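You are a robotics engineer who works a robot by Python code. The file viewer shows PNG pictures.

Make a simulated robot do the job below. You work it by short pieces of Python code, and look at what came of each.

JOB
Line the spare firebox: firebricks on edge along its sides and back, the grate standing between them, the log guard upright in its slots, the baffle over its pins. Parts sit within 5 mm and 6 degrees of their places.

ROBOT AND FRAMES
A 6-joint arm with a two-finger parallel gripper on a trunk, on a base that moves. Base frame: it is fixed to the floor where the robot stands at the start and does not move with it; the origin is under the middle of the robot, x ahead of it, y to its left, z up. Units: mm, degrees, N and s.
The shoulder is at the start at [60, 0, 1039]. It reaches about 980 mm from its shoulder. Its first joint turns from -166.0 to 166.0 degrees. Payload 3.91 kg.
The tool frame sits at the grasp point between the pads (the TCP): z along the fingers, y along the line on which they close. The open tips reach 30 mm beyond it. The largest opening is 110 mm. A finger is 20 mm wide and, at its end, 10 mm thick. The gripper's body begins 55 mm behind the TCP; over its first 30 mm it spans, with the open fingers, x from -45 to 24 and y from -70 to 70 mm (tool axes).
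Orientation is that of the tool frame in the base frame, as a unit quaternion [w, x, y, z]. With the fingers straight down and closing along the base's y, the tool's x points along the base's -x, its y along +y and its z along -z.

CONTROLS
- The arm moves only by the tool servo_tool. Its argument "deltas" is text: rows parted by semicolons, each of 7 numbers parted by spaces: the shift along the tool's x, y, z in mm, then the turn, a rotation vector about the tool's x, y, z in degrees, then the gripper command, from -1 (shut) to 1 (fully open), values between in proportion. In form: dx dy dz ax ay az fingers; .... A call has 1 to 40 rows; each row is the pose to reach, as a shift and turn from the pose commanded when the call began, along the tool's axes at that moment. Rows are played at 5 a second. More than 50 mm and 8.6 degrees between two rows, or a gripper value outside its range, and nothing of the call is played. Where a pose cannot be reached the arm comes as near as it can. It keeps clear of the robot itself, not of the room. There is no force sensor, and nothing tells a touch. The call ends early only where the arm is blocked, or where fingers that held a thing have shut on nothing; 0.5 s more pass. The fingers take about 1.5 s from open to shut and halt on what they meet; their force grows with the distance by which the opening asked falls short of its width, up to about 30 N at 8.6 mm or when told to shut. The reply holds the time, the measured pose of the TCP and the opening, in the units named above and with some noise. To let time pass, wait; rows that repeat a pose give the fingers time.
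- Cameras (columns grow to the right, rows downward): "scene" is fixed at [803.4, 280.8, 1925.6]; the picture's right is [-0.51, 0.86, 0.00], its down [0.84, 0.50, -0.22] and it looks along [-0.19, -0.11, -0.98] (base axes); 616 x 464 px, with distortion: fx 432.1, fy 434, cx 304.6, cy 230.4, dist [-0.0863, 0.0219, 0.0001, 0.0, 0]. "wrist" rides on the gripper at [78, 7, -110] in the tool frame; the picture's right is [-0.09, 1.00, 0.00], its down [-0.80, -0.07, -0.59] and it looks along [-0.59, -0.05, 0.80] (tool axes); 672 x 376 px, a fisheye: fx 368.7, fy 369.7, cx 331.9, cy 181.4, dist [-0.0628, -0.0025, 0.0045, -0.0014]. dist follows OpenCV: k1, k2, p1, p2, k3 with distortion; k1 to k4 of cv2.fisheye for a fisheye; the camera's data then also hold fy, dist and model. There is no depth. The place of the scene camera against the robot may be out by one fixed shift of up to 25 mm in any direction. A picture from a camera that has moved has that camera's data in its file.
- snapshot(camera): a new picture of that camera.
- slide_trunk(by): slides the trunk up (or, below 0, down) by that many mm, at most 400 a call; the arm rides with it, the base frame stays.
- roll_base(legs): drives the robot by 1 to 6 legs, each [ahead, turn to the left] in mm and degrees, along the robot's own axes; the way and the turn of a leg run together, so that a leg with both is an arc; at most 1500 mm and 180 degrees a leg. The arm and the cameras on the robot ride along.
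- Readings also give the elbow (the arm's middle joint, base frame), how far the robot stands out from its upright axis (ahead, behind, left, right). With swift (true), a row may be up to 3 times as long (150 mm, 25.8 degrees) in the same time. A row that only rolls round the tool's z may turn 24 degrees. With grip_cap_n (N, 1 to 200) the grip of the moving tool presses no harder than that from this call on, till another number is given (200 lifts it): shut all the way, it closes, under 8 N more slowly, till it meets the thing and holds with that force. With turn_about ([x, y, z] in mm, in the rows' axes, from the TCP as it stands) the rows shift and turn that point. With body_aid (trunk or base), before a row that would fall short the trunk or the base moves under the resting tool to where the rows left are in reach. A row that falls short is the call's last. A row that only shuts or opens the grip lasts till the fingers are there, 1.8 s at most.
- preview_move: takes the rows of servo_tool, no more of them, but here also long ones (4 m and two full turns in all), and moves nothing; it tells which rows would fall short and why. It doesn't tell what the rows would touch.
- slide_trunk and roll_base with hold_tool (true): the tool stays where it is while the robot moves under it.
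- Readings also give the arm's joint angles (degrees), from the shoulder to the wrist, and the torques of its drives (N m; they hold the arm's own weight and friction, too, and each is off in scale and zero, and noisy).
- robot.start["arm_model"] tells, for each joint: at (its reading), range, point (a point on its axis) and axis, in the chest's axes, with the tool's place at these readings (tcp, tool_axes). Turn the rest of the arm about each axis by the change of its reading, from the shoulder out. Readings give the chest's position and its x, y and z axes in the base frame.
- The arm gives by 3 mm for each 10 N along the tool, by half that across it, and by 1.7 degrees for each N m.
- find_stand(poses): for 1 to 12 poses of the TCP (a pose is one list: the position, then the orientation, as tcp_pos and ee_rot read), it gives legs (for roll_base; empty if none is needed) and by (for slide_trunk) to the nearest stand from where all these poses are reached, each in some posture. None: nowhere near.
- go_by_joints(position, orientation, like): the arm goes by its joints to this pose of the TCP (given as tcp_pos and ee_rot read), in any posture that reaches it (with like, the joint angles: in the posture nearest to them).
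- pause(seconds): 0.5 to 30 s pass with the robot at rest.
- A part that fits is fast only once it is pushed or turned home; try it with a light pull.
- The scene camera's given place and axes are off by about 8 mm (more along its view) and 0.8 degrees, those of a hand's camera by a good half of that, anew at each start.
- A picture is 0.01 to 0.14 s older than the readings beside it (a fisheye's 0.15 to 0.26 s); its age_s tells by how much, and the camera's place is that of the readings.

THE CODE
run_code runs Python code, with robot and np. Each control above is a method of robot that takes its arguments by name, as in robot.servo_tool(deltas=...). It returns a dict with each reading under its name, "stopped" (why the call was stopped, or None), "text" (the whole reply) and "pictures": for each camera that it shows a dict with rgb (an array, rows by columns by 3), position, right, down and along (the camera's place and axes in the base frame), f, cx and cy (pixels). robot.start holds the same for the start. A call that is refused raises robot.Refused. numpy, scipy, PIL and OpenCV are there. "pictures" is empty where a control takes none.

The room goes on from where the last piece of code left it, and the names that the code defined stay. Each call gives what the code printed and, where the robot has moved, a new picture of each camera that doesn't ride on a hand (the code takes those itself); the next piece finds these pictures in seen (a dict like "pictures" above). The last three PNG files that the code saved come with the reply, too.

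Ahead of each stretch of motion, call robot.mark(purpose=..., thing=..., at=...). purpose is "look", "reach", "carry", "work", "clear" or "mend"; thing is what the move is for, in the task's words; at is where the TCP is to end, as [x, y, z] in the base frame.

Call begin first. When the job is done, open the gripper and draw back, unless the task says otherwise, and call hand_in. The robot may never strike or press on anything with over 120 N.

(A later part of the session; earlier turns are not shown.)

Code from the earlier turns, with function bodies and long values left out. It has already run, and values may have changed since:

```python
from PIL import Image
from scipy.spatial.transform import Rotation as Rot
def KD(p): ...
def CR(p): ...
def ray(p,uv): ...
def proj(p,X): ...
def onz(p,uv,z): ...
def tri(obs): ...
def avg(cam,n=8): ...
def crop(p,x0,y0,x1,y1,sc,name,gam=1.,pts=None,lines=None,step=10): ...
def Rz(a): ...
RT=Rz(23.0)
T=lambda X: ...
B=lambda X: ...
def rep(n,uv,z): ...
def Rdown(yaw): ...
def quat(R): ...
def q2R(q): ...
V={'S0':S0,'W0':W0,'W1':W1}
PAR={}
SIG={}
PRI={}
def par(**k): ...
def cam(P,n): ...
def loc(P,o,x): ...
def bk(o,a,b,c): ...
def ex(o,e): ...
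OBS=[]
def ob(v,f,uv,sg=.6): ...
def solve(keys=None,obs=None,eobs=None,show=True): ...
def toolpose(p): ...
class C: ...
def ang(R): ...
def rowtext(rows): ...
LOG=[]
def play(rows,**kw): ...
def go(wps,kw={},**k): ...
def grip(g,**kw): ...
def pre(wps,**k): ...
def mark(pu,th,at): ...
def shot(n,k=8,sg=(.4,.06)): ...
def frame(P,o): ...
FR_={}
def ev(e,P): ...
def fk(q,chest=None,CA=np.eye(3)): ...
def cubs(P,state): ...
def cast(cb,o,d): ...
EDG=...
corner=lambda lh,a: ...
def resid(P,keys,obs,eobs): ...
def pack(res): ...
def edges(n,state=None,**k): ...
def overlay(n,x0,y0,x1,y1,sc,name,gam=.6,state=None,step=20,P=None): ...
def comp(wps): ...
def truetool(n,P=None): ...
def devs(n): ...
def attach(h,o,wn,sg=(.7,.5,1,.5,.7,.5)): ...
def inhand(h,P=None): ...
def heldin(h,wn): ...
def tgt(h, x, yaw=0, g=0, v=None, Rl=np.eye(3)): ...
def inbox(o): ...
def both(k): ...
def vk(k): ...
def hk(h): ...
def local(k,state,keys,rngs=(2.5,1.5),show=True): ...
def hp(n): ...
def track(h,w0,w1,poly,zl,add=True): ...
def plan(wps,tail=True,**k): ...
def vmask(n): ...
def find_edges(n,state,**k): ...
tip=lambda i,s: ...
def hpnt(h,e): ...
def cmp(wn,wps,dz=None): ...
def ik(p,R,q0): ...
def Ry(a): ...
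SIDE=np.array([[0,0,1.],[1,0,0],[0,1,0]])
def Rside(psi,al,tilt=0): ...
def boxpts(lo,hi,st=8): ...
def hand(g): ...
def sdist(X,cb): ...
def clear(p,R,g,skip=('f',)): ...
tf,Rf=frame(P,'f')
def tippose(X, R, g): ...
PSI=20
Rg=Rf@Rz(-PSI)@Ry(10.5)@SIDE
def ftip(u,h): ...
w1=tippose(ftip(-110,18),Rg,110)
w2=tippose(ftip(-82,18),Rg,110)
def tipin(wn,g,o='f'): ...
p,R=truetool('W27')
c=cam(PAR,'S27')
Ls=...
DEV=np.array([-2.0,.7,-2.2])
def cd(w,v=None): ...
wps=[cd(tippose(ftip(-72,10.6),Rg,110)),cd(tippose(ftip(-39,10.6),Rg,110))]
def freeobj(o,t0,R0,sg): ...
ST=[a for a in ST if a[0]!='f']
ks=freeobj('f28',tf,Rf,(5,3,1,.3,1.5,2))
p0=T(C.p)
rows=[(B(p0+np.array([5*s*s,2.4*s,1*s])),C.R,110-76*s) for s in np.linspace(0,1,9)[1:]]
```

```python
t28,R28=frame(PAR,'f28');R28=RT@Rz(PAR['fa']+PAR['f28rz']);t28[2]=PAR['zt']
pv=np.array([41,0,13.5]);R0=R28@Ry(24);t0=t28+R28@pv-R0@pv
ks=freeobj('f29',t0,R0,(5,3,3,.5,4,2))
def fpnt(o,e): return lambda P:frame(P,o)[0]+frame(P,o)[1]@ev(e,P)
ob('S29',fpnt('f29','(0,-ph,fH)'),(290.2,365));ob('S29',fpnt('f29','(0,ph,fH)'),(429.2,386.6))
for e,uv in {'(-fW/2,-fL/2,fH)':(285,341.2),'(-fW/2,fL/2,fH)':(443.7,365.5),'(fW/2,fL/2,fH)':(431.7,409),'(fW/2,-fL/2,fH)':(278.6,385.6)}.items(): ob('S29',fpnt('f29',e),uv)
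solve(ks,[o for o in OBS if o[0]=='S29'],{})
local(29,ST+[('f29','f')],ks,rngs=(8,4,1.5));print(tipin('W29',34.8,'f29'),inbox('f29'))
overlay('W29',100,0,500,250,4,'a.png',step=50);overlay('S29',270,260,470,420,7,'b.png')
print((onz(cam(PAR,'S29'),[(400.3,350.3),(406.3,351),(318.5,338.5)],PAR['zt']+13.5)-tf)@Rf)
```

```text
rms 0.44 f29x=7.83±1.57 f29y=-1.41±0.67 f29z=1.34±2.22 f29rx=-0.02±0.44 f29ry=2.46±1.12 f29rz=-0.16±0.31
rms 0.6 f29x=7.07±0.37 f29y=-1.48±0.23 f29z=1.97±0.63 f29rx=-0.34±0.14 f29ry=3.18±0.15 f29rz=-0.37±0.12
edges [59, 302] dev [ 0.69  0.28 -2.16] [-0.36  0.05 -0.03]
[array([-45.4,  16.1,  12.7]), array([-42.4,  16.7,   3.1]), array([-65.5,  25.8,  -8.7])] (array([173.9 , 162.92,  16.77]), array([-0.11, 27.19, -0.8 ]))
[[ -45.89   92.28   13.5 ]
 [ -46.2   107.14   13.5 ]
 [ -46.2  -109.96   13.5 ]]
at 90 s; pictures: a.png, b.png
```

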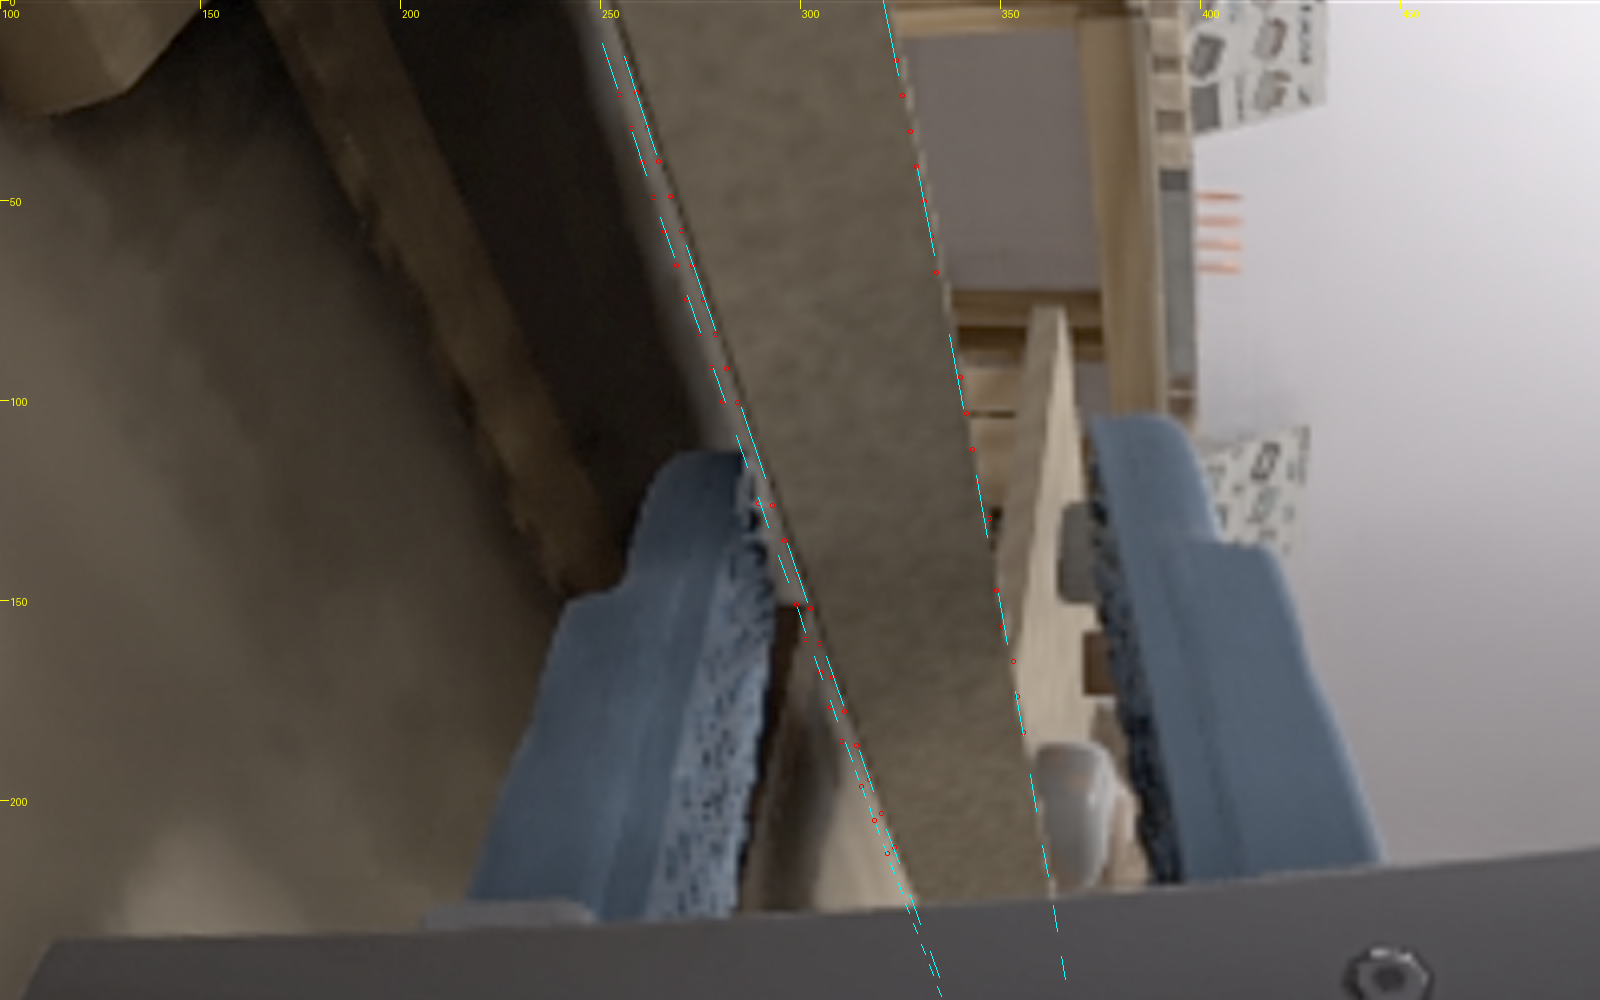

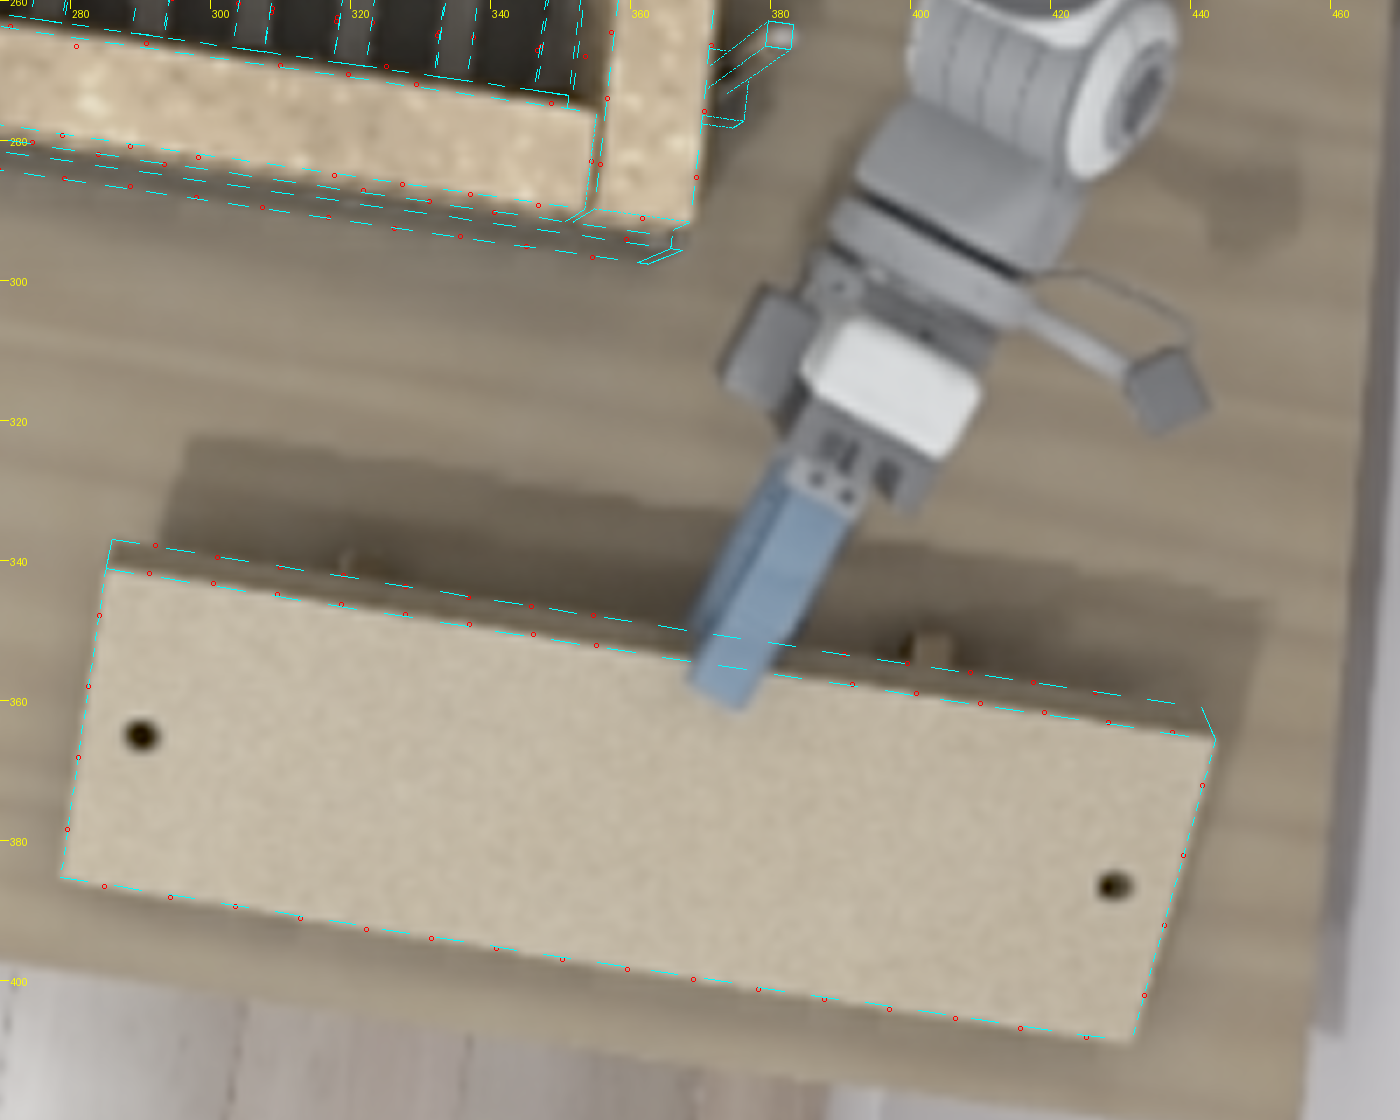

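```python
t29,R29=frame(PAR,'f29');E=t29+R29@[60,0,13.5];print(T(E));E[2]=PAR['zt']
Rb=RT@Rz(PAR['ba']+inbox('f29')[1][2])
DEV=np.array([.5,.3,-2.2])
def lean(th,lag,s,g):
    X=E+Rb@Ry(th)@[-s,(s-60)*np.tan(np.radians(PSI))-.4,0];return cd(tippose(X,Rb@Ry(th-lag)@Rz(-PSI)@SIDE,g))
wps=[lean(32,17,105,36),lean(40,17,104.5,40),lean(48,18,104,44),lean(56,18,103,44),lean(63,18,100,44),lean(66,19,94,44),lean(66,19,72,44)]
q=np.array(LOG[-1]['r']['joint angles']);print(T(C.p))
for w in wps:
    q,e=ik(B(w[0]),w[1],q);print(w[0],q.round(),clear(B(w[0]),w[1],w[2]))
pre(wps,v=9,w=3,acc=3,blend=2)
```

```text
[989.37  96.89 848.56]
[868.57 124.6  920.85]
[876.19 125.6  930.14] [-46.  56.   0.  82.  63. -50.  47.] fing:72/47.7/223 body:30/37.2/195 cam:108/86.5/104 wrist:36/70.6/122
[889.69 125.16 946.63] [-45.  55.   0.  77.  76. -42.  30.] fing:81/59.5/224 body:43/62.1/195 cam:119/111.2/105 wrist:40/100.9/123
[904.95 124.68 960.65] [-44.  55.   0.  70.  93. -39.  11.] fing:95/69.9/224 body:63/84.1/195 cam:133/132.3/105 wrist:57/126.9/123
[921.81 124.   970.49] [-43.  57.   0.  60. 114. -40. -14.] fing:114/78.6/225 body:76/103.6/196 cam:152/149.8/106 wrist:87/150.2/124
[938.41 122.59 975.15] [-42.  62.   0.  47. 130. -46. -34.] fing:130/83.0/226 body:95/117.0/197 cam:172/160.8/108 wrist:118/166.2/126
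[946.81 120.24 972.09] [-42.  65.   0.  41. 135. -49. -39.] fing:138/80.0/228 body:101/116.5/200 cam:178/159.4/110 wrist:126/166.2/128
[955.61 112.06 952.  ] [-41.  68.   0.  38. 135. -49. -40.] fing:140/59.9/237 body:100/96.4/208 cam:172/139.3/118 wrist:117/146.1/137
every row is in reach
at 90 s; pictures: scene
```

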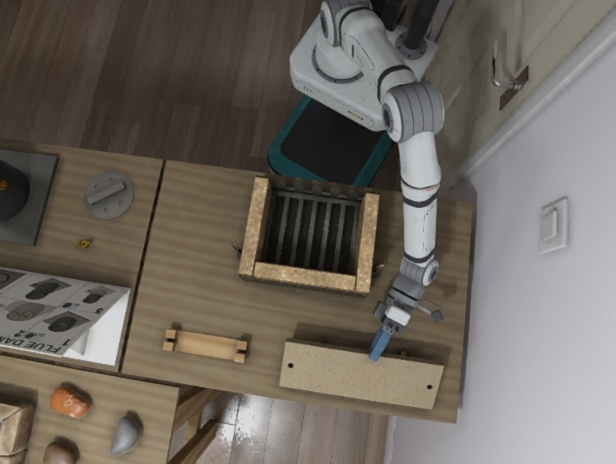

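```python
mark('work','baffle',wps[-1][0])
r=go(wps[:-1],v=10,w=3.5,acc=3,blend=2)
def seebaffle(k,t0,R0,g,dev=None):
    both(k);o=f'f{k}'
    for a in 'xyz': SIG[f'W{k}p'+a]=.9;PRI[f'W{k}p'+a]=PAR[f'W{k}p'+a]=float((C.p+B(DEV if dev is None else dev)-toolpose(V[f'W{k}'])[0])['xyz'.index(a)])
    ks=freeobj(o,t0,R0,(5,3,5,.5,4,2))
    local(k,ST+[(o,'f')],ks,rngs=(7,4,1.5));print(tipin(f'W{k}',g,o)[0],inbox(o));t,R=frame(PAR,o);print('far edge',T(t+R@[60,0,13.5]))
    overlay(f'W{k}',100,0,500,250,4,'a.png',step=50);overlay(f'S{k}',260,290,470,440,7,'b.png')
R0=Rb@Ry(66);seebaffle(30,E-R0@[60,0,13.5],R0,r['finger_gap'])
```

```text
t 93.2 cmd [946.81 120.24 972.09] [-22.72 -40.67 -99.04] | cam-cmd [-1.35 -0.18  0.46] [-0.21  0.26  0.16] | tcp-cmd [-0.26  0.07 -0.29] [-0.23  0.29  0.14] gap 43.3 
   q [-41.9, 64.9, 0.0, 40.3, 134.9, -49.7, -39.8] tq [0.31, -33.68, 0.25, -8.34, -0.84, 0.41, 0.11] chest [61.8, 1.3, 1038.6]
rms 0.63 f30x=4.16±0.64 f30y=-0.40±0.38 f30z=1.94±0.30 f30rx=0.11±0.09 f30ry=-2.79±0.11 f30rz=-0.20±0.28
edges [80, 284] dev [-1.76  3.83 -0.42] [-0.18  0.15  0.02]
[-40.4  15.6  12.4] (array([200.16, 162.15,  46.31]), array([ 1.  , 63.2 , -1.06]))
far edge [995.18  96.15 846.02]
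at 93 s; pictures: scene, a.png, b.png
```

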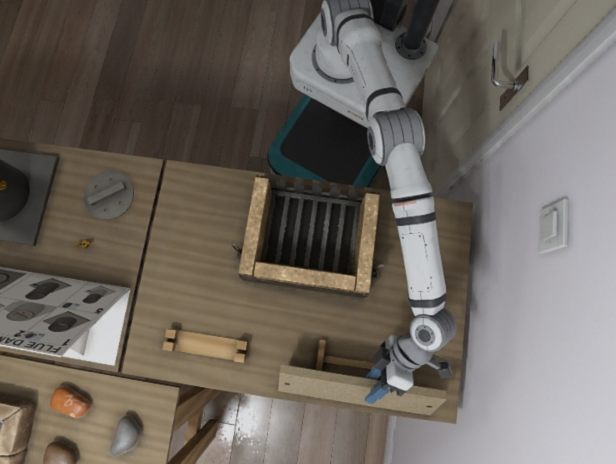

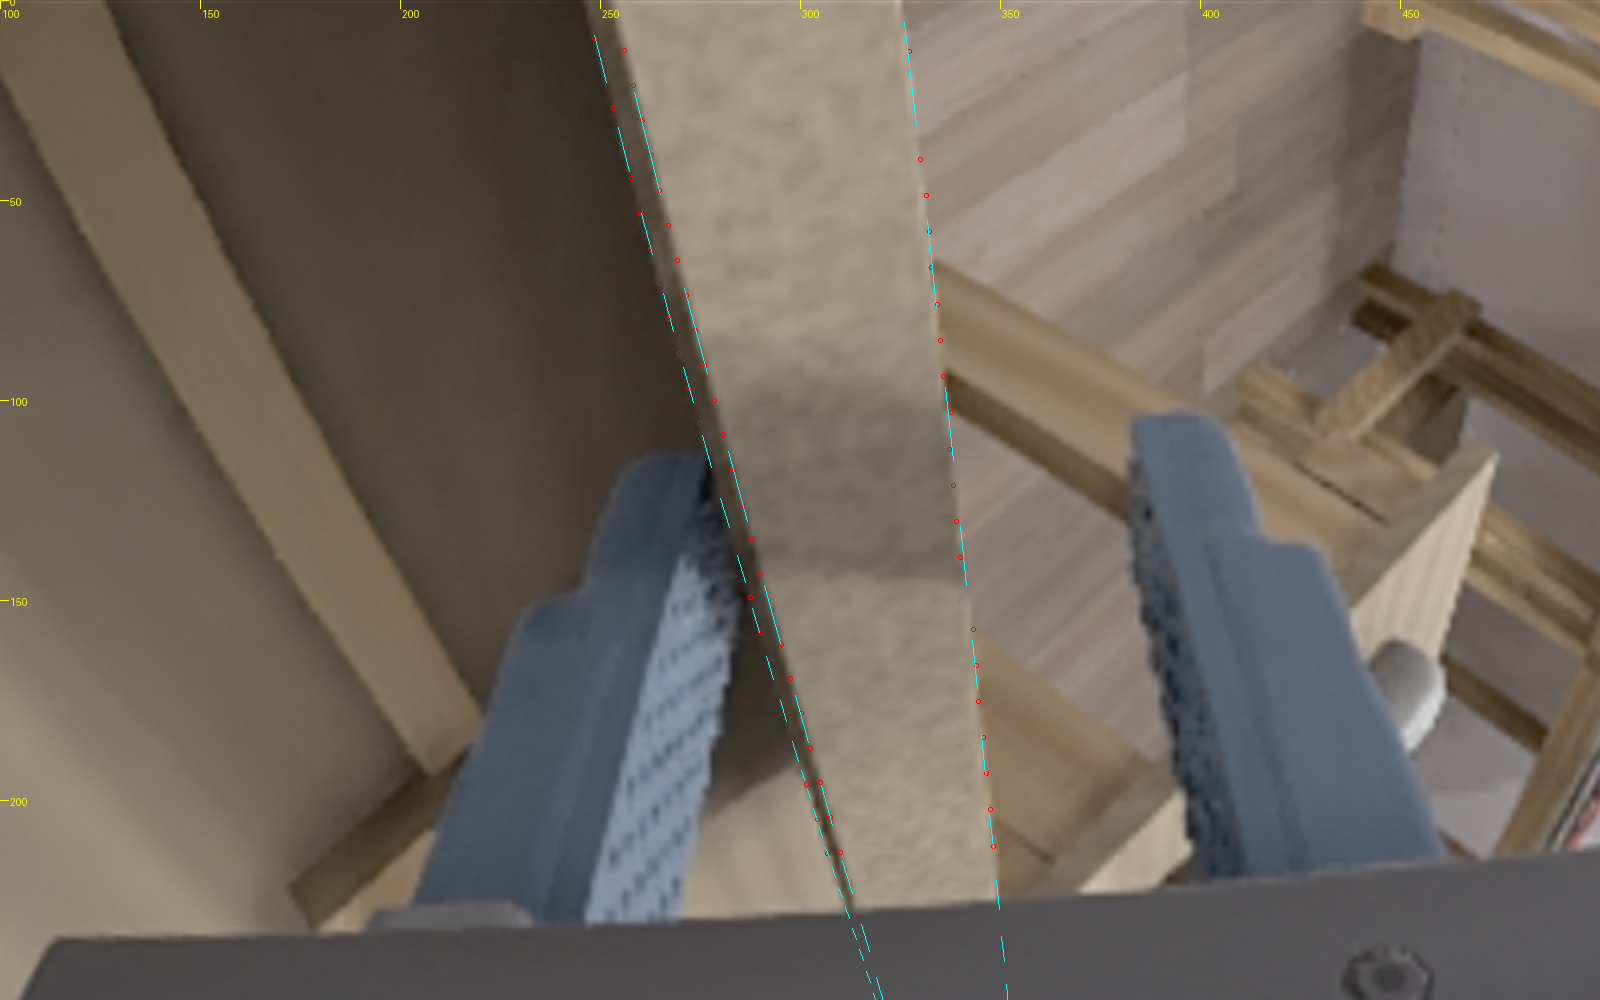

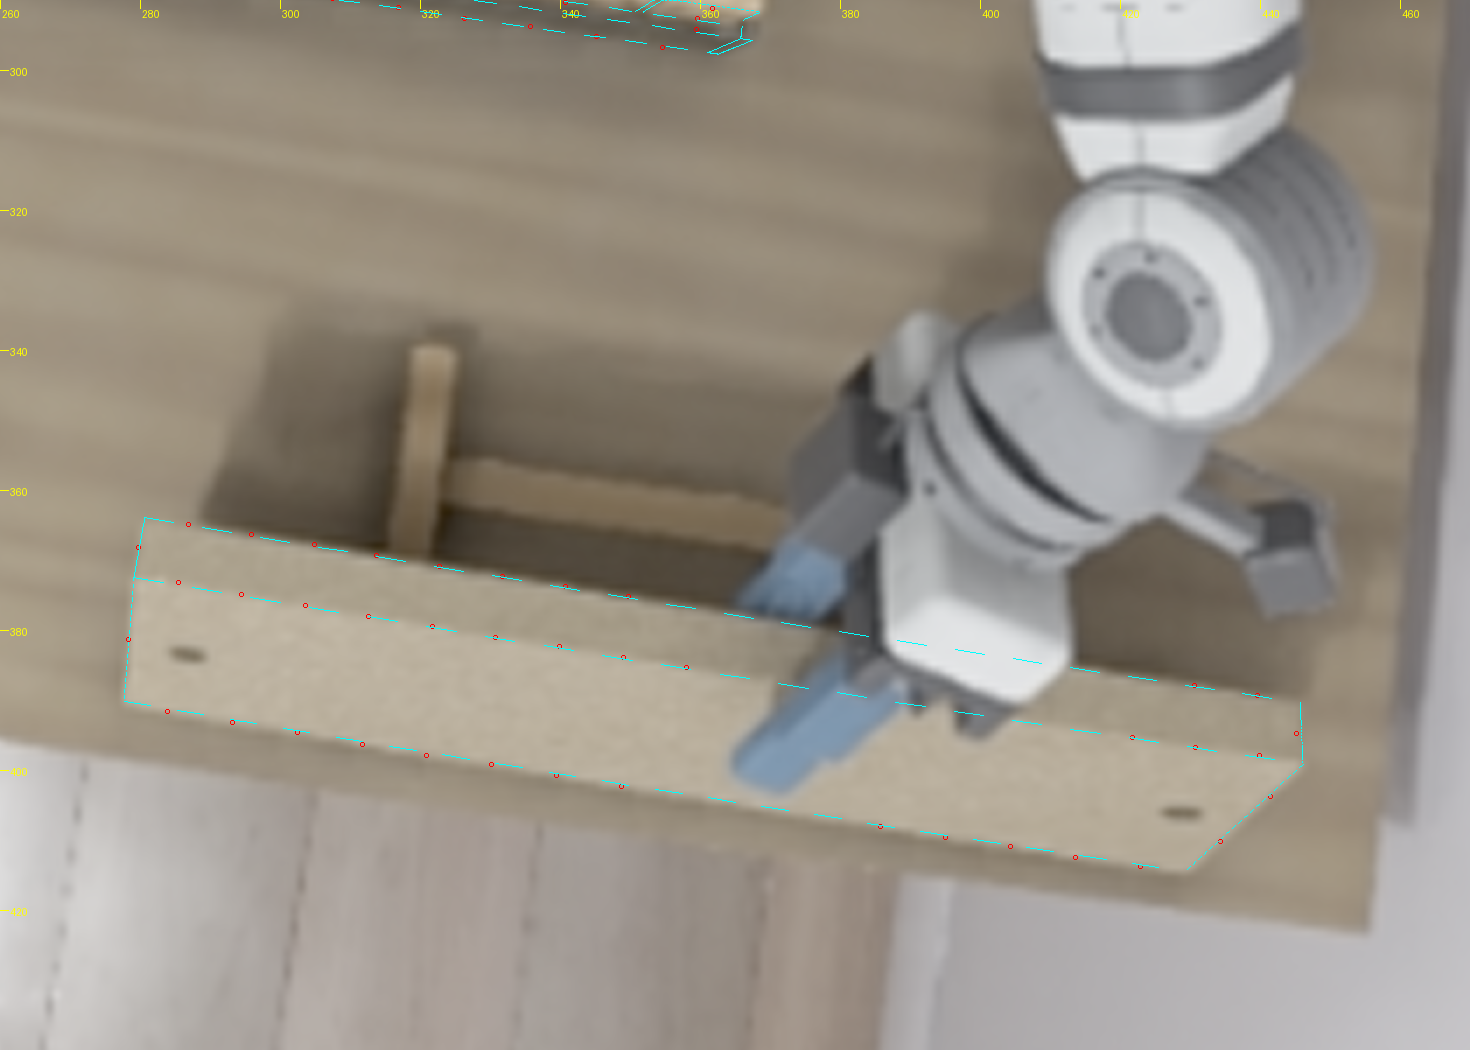

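```python
def setE(o):
    global E,Rb
    t,R=frame(PAR,o);E=t+R@[60,0,13.5];E[2]=PAR['zt'];y=R[:,1];Rb=Rz(np.degrees(np.arctan2(-y[0],y[1])))
setE('f30');DEV=np.array([0,1.,-2.2])
wps=[lean(69,23,99.5,48),lean(73,28,98,48),lean(73,28,89,48),lean(73,28,74,48)]
q=np.array(LOG[-1]['r']['joint angles'])
for w in wps:
    q,e=ik(B(w[0]),w[1],q);print(w[0],q.round())
assert q[3]>24
r=go(wps[:3],v=7,w=3,acc=3,blend=2)
R0=Rb@Ry(73);seebaffle(31,E-R0@[60,0,13.5],R0,r['finger_gap'])
```

```text
[956.62 120.85 980.42] [-42.  67.   0.  35. 136. -51. -41.]
[962.94 120.17 981.18] [-41.  68.   0.  33. 135. -51. -42.]
[965.5  116.83 972.58] [-41.  69.   0.  32. 135. -51. -41.]
[969.76 111.28 958.23] [-41.  71.   0.  32. 135. -50. -41.]
t 94.8 cmd [965.5  116.83 972.58] [-23.09 -42.49 -99.63] | cam-cmd [ 0.31 -0.39  0.1 ] [-0.34 -0.09  0.16] | tcp-cmd [0.24 1.32 0.92] [-0.28 -0.01  0.07] gap 47.6 
   q [-41.3, 69.0, 0.0, 32.6, 134.9, -50.5, -41.3] tq [0.02, -33.22, 0.12, -8.15, -0.72, 0.35, 0.13] chest [61.6, 1.2, 1038.6]
rms 0.56 f31x=0.31±0.56 f31y=0.18±0.37 f31z=1.48±0.23 f31rx=-0.02±0.08 f31ry=1.35±0.11 f31rz=-0.09±0.21
edges [59, 274] dev [-0.77  2.63 -0.38] [-0.36 -0.06  0.13]
[-31.7  11.3  11.3] (array([210.31, 162.04,  53.57]), array([ 1.24, 74.34, -1.05]))
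far edge [995.42  96.23 846.62]
at 95 s; pictures: scene, a.png, b.png
```

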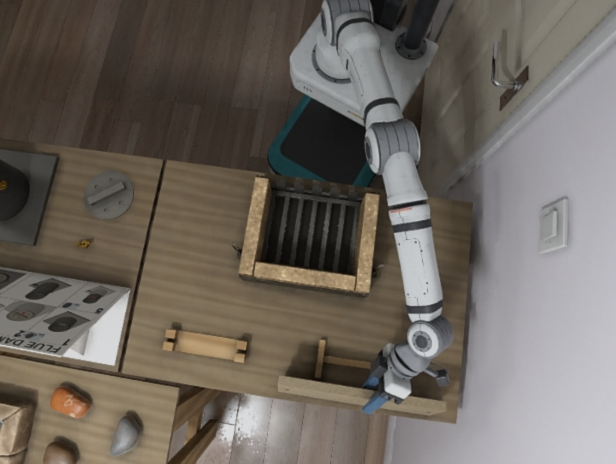

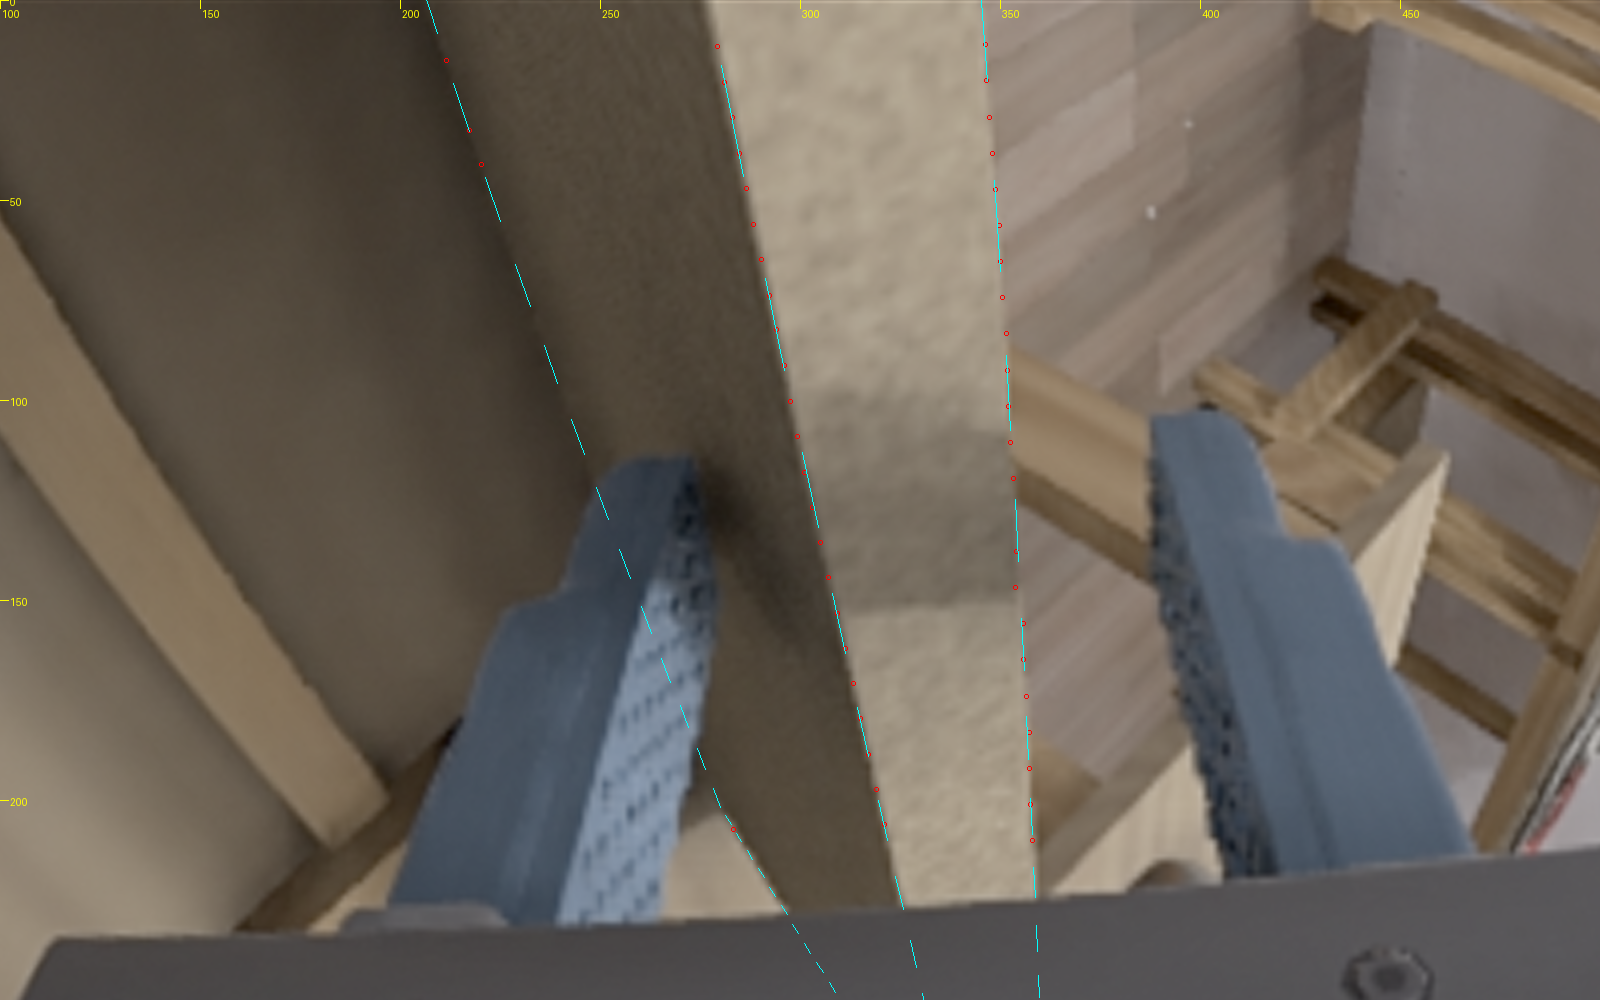

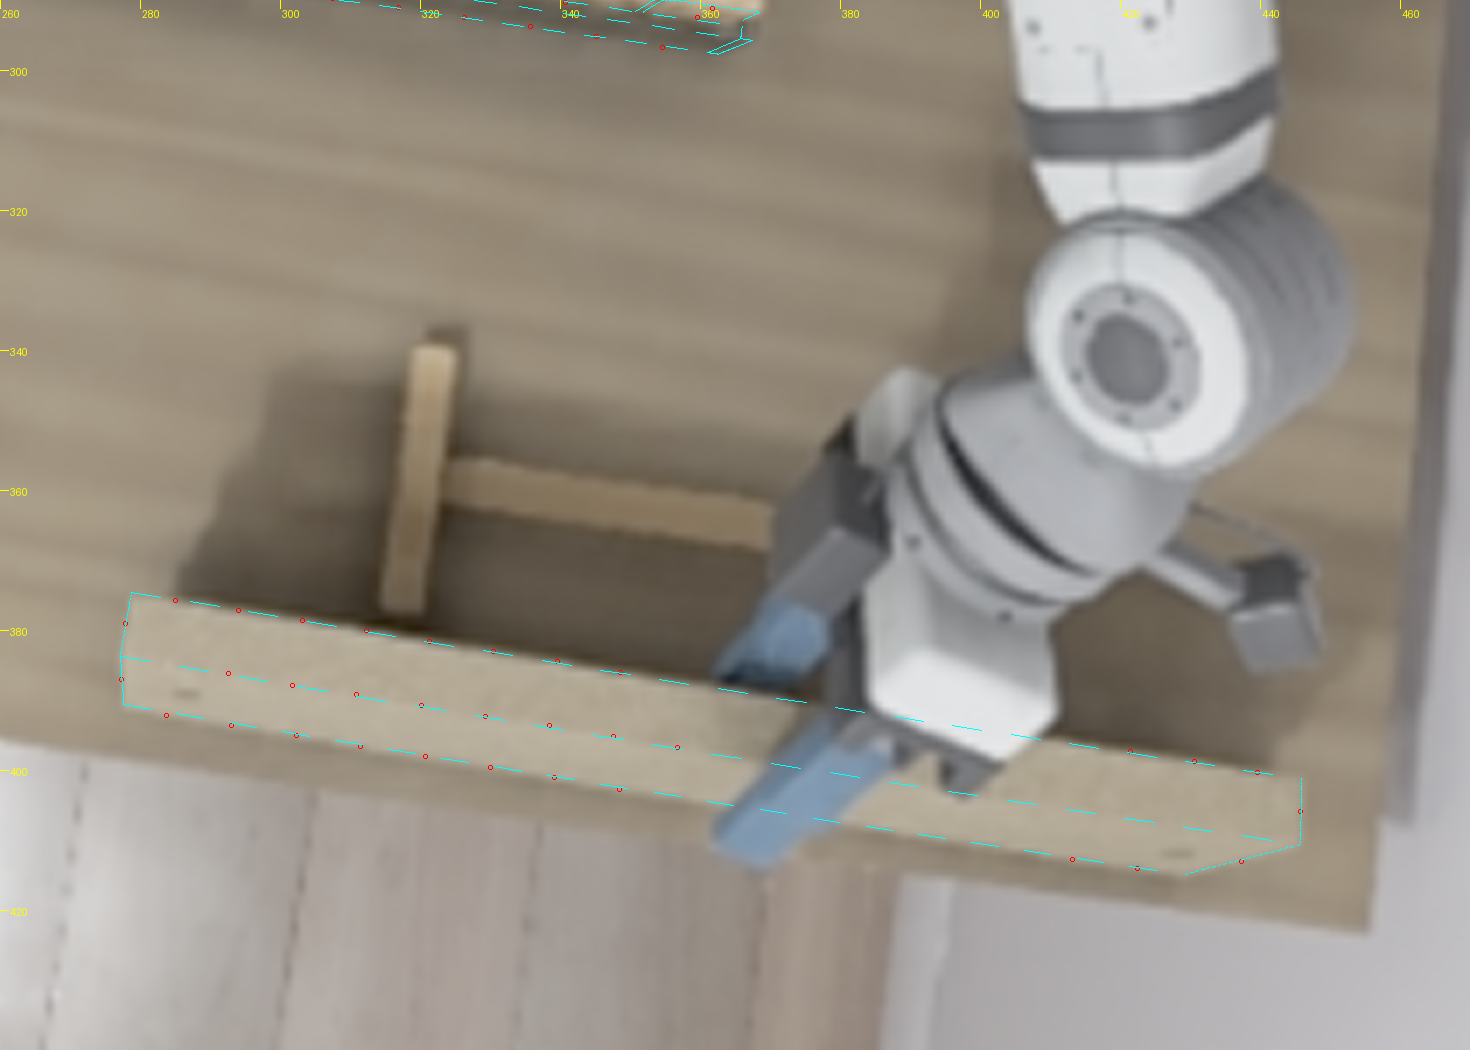

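```python
wps=[lean(73,27,73,52),lean(65,18,73,46),lean(57,9,73,38),lean(50,1,73,28)]
mark('reach','baffle',wps[-1][0])
rows=plan(wps,v=7,w=3,acc=3,blend=2,tail=False)
wl=lean(50,0,73,20);rows+=[(B(wl[0]),wl[1],20),(B(wl[0]),wl[1],0)]
r=play(rows)
R0=Rb@Ry(50);seebaffle(32,E-R0@[60,0,13.5],R0,r['finger_gap'])
```

```text
t 98.3 cmd [937.09 111.64 934.6 ] [-22.51 -37.76 -98.62] | cam-cmd [0.42 0.2  1.07] [ 0.01 -0.74  0.21] | tcp-cmd [ 1.35 -0.48  1.  ] [ 0.11 -0.71  0.11] gap 19.9 
   q [-41.3, 65.0, 0.0, 45.3, 134.0, -46.9, -37.4] tq [-0.43, -30.67, 0.26, -6.74, -0.2, -0.16, -0.07] chest [61.5, 1.1, 1038.6]
rms 0.58 f32x=4.55±0.67 f32y=0.82±0.31 f32z=0.61±0.49 f32rx=0.23±0.19 f32ry=-0.98±0.22 f32rz=-0.05±0.31
edges [36, 280] dev [-0.9   1.78 -0.93] [ 0.01 -0.68  0.16]
[-18.7   4.4  13.7] (array([193.75, 162.96,  34.19]), array([ 1.1 , 49.01, -1.13]))
far edge [999.22  96.77 844.93]
at 98 s; pictures: scene, a.png, b.png
```

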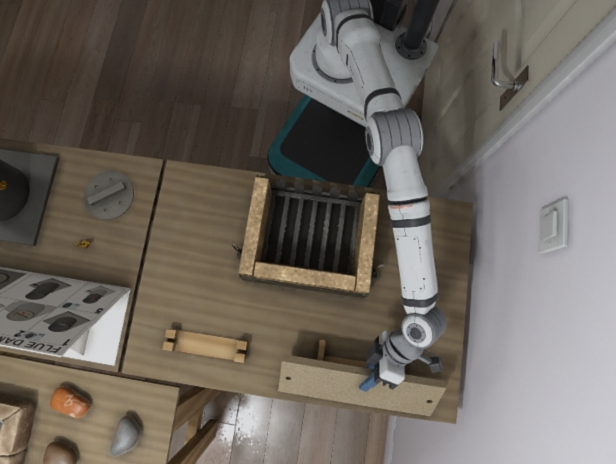

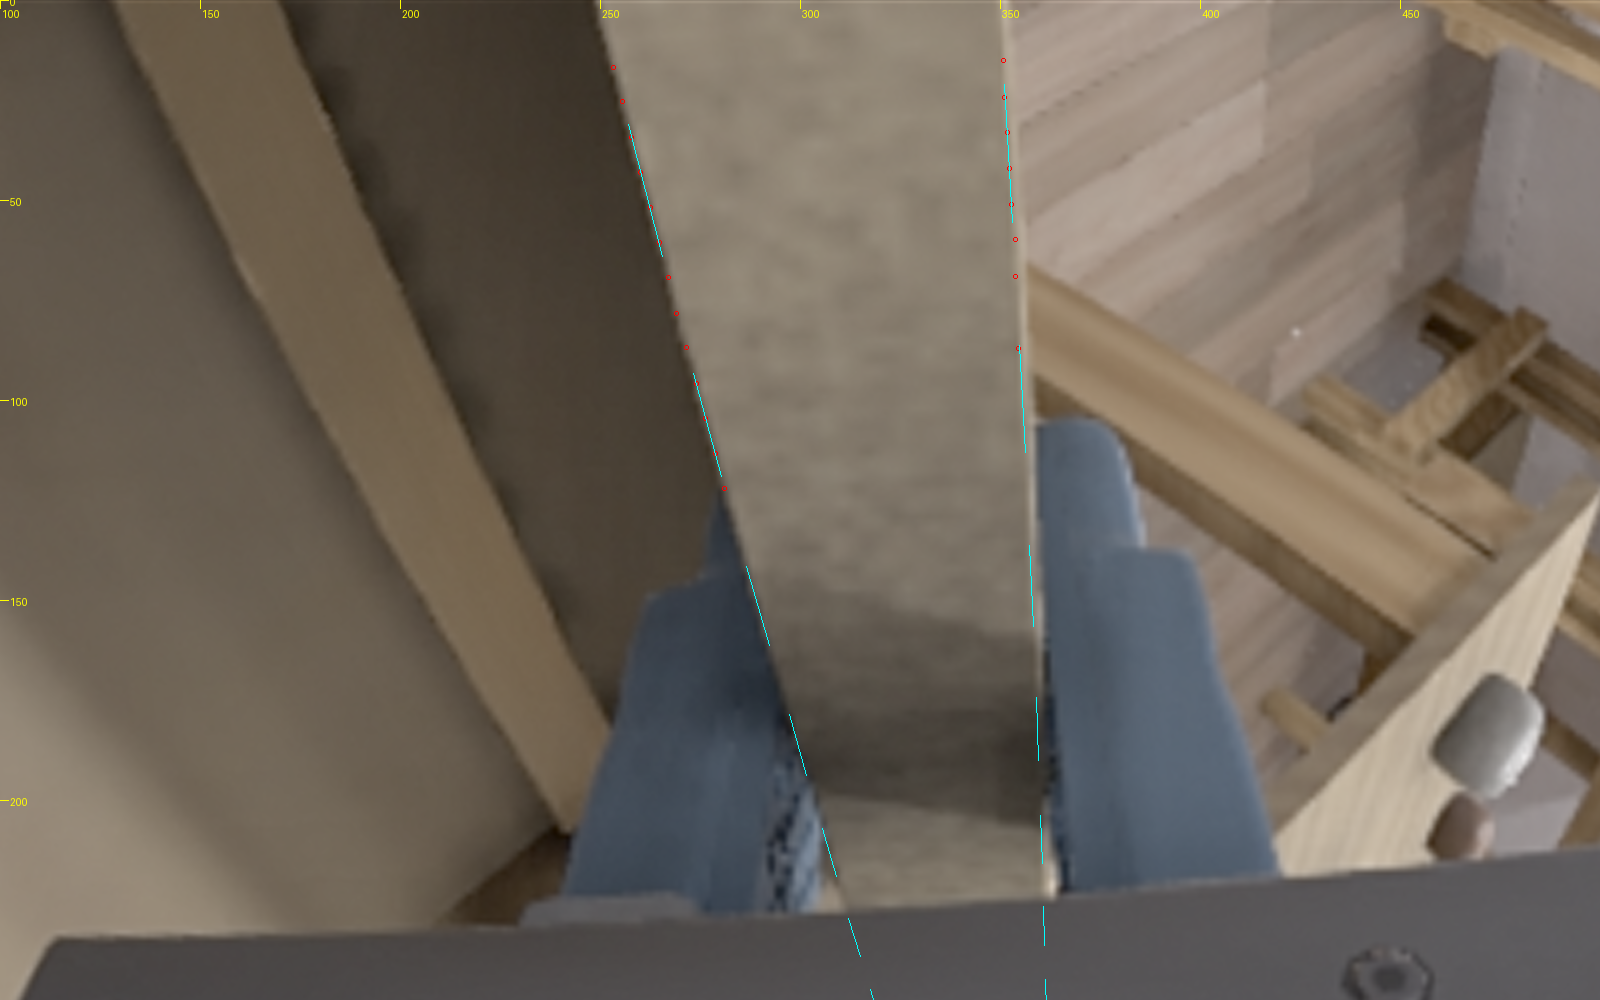

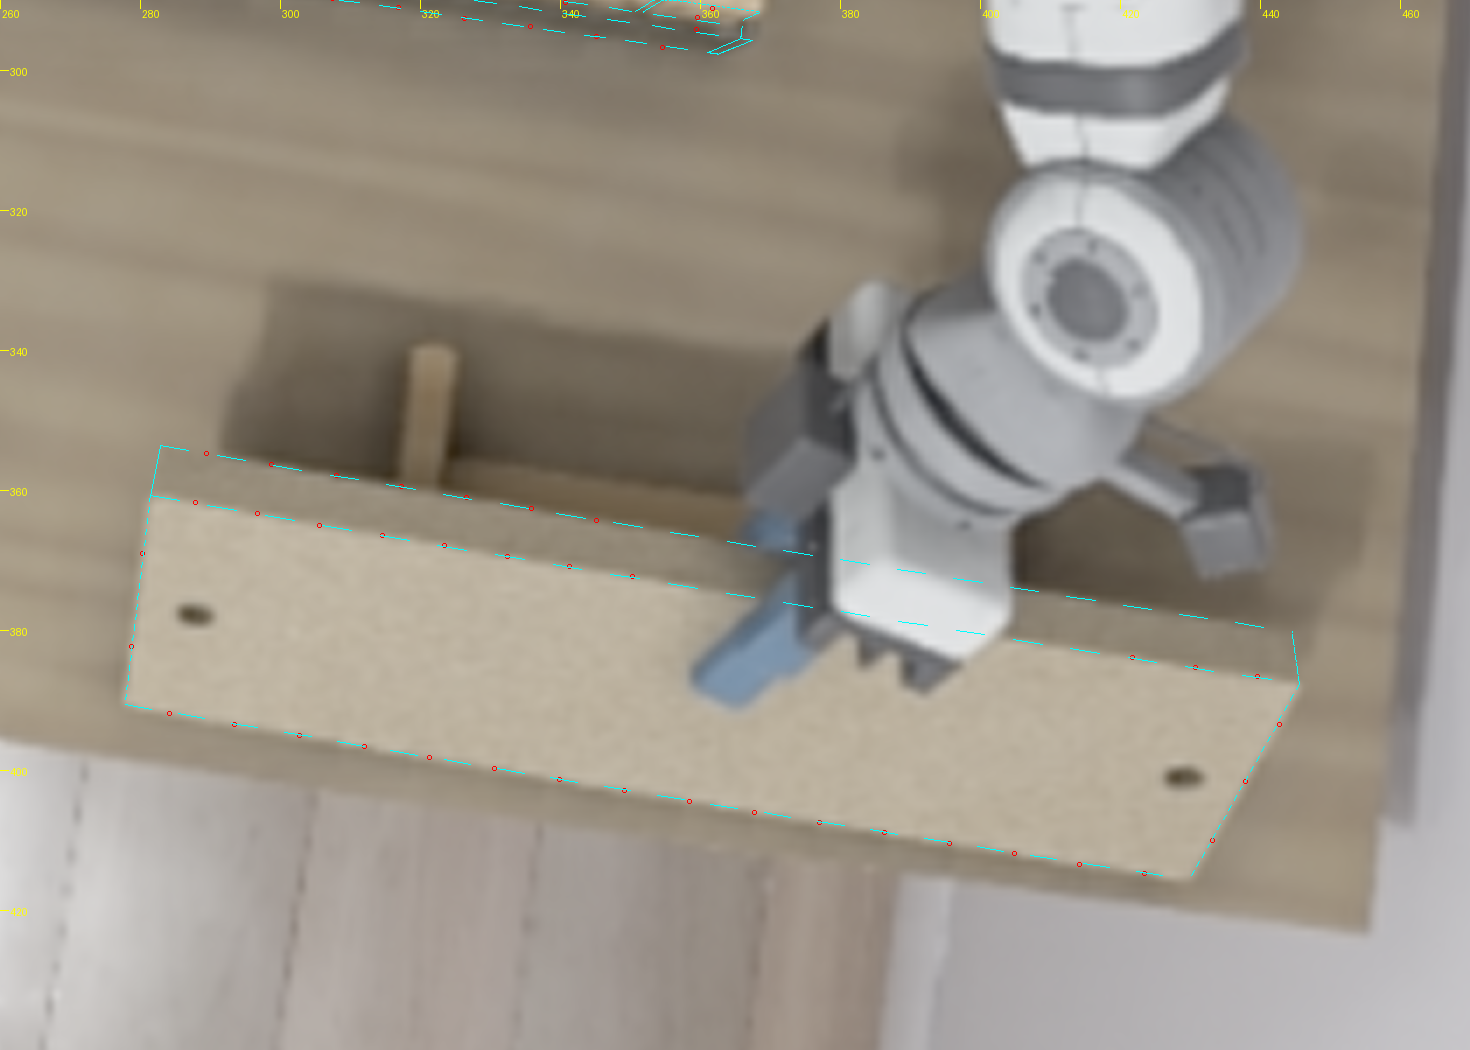

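```python
def pinlines(n,sgn,P=None,rad=4):
    P=P or PAR;c=cam(P,n);t,R=frame(P,'b');A=t+R@[-P['pu'],sgn*P['ph'],30];Bq=t+R@[-P['pu'],sgn*P['ph'],P['pz']]
    d=(A-c['position'])*[1,1,0];s=np.cross(d,[0,0,1]);s/=np.linalg.norm(s)
    return [proj(c,np.linspace(A+k*rad*s,Bq+k*rad*s,12)) for k in(1,-1)]+[proj(c,[Bq+rad*np.array([np.cos(a),np.sin(a),0]) for a in np.linspace(0,6.3,24)])]
tiles=[]
for n,sg in[('W12',-1),('W5',-1),('W18',-1),('S0',-1),('W18',1),('W0',1),('W10',1),('S0',1)]:
    Ls=pinlines(n,sg);u,v=Ls[2].mean(0).round().astype(int);u=min(u,660);h=20 if n[0]=='W' else 10
    crop(V[n],u-h,v-h,u+h,v+h,200/h,'t.png',.7,lines=Ls,step=10 if n[0]=='W' else 5);tiles.append(np.array(Image.open('t.png')));print(n,Ls[2][:-1].mean(0))
import os;os.remove('t.png')
Image.fromarray(np.vstack([np.hstack(tiles[:4]),np.hstack(tiles[4:])])).save('a.png')
crop(V['W12'],530,100,672,275,7,'b.png',.6,lines=pinlines('W12',-1))
c=cam(PAR,'W15');t,R=frame(PAR,'f')
crop(V['W15'],70,105,100,135,25,'c.png',.8,lines=[proj(c,[t+R@[6*np.cos(a),-PAR['ph']+6*np.sin(a),PAR['fH']] for a in np.linspace(0,6.3,40)])])
```

```text
W12 [658.11 253.57]
W5 [ 17.84 213.15]
W18 [ 94.96 268.25]
S0 [232.63 243.61]
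W18 [599.23 237.47]
W0 [641.09 174.48]
W10 [676.06 167.96]
S0 [381.36 265.06]
at 98 s; pictures: a.png, b.png, c.png
```

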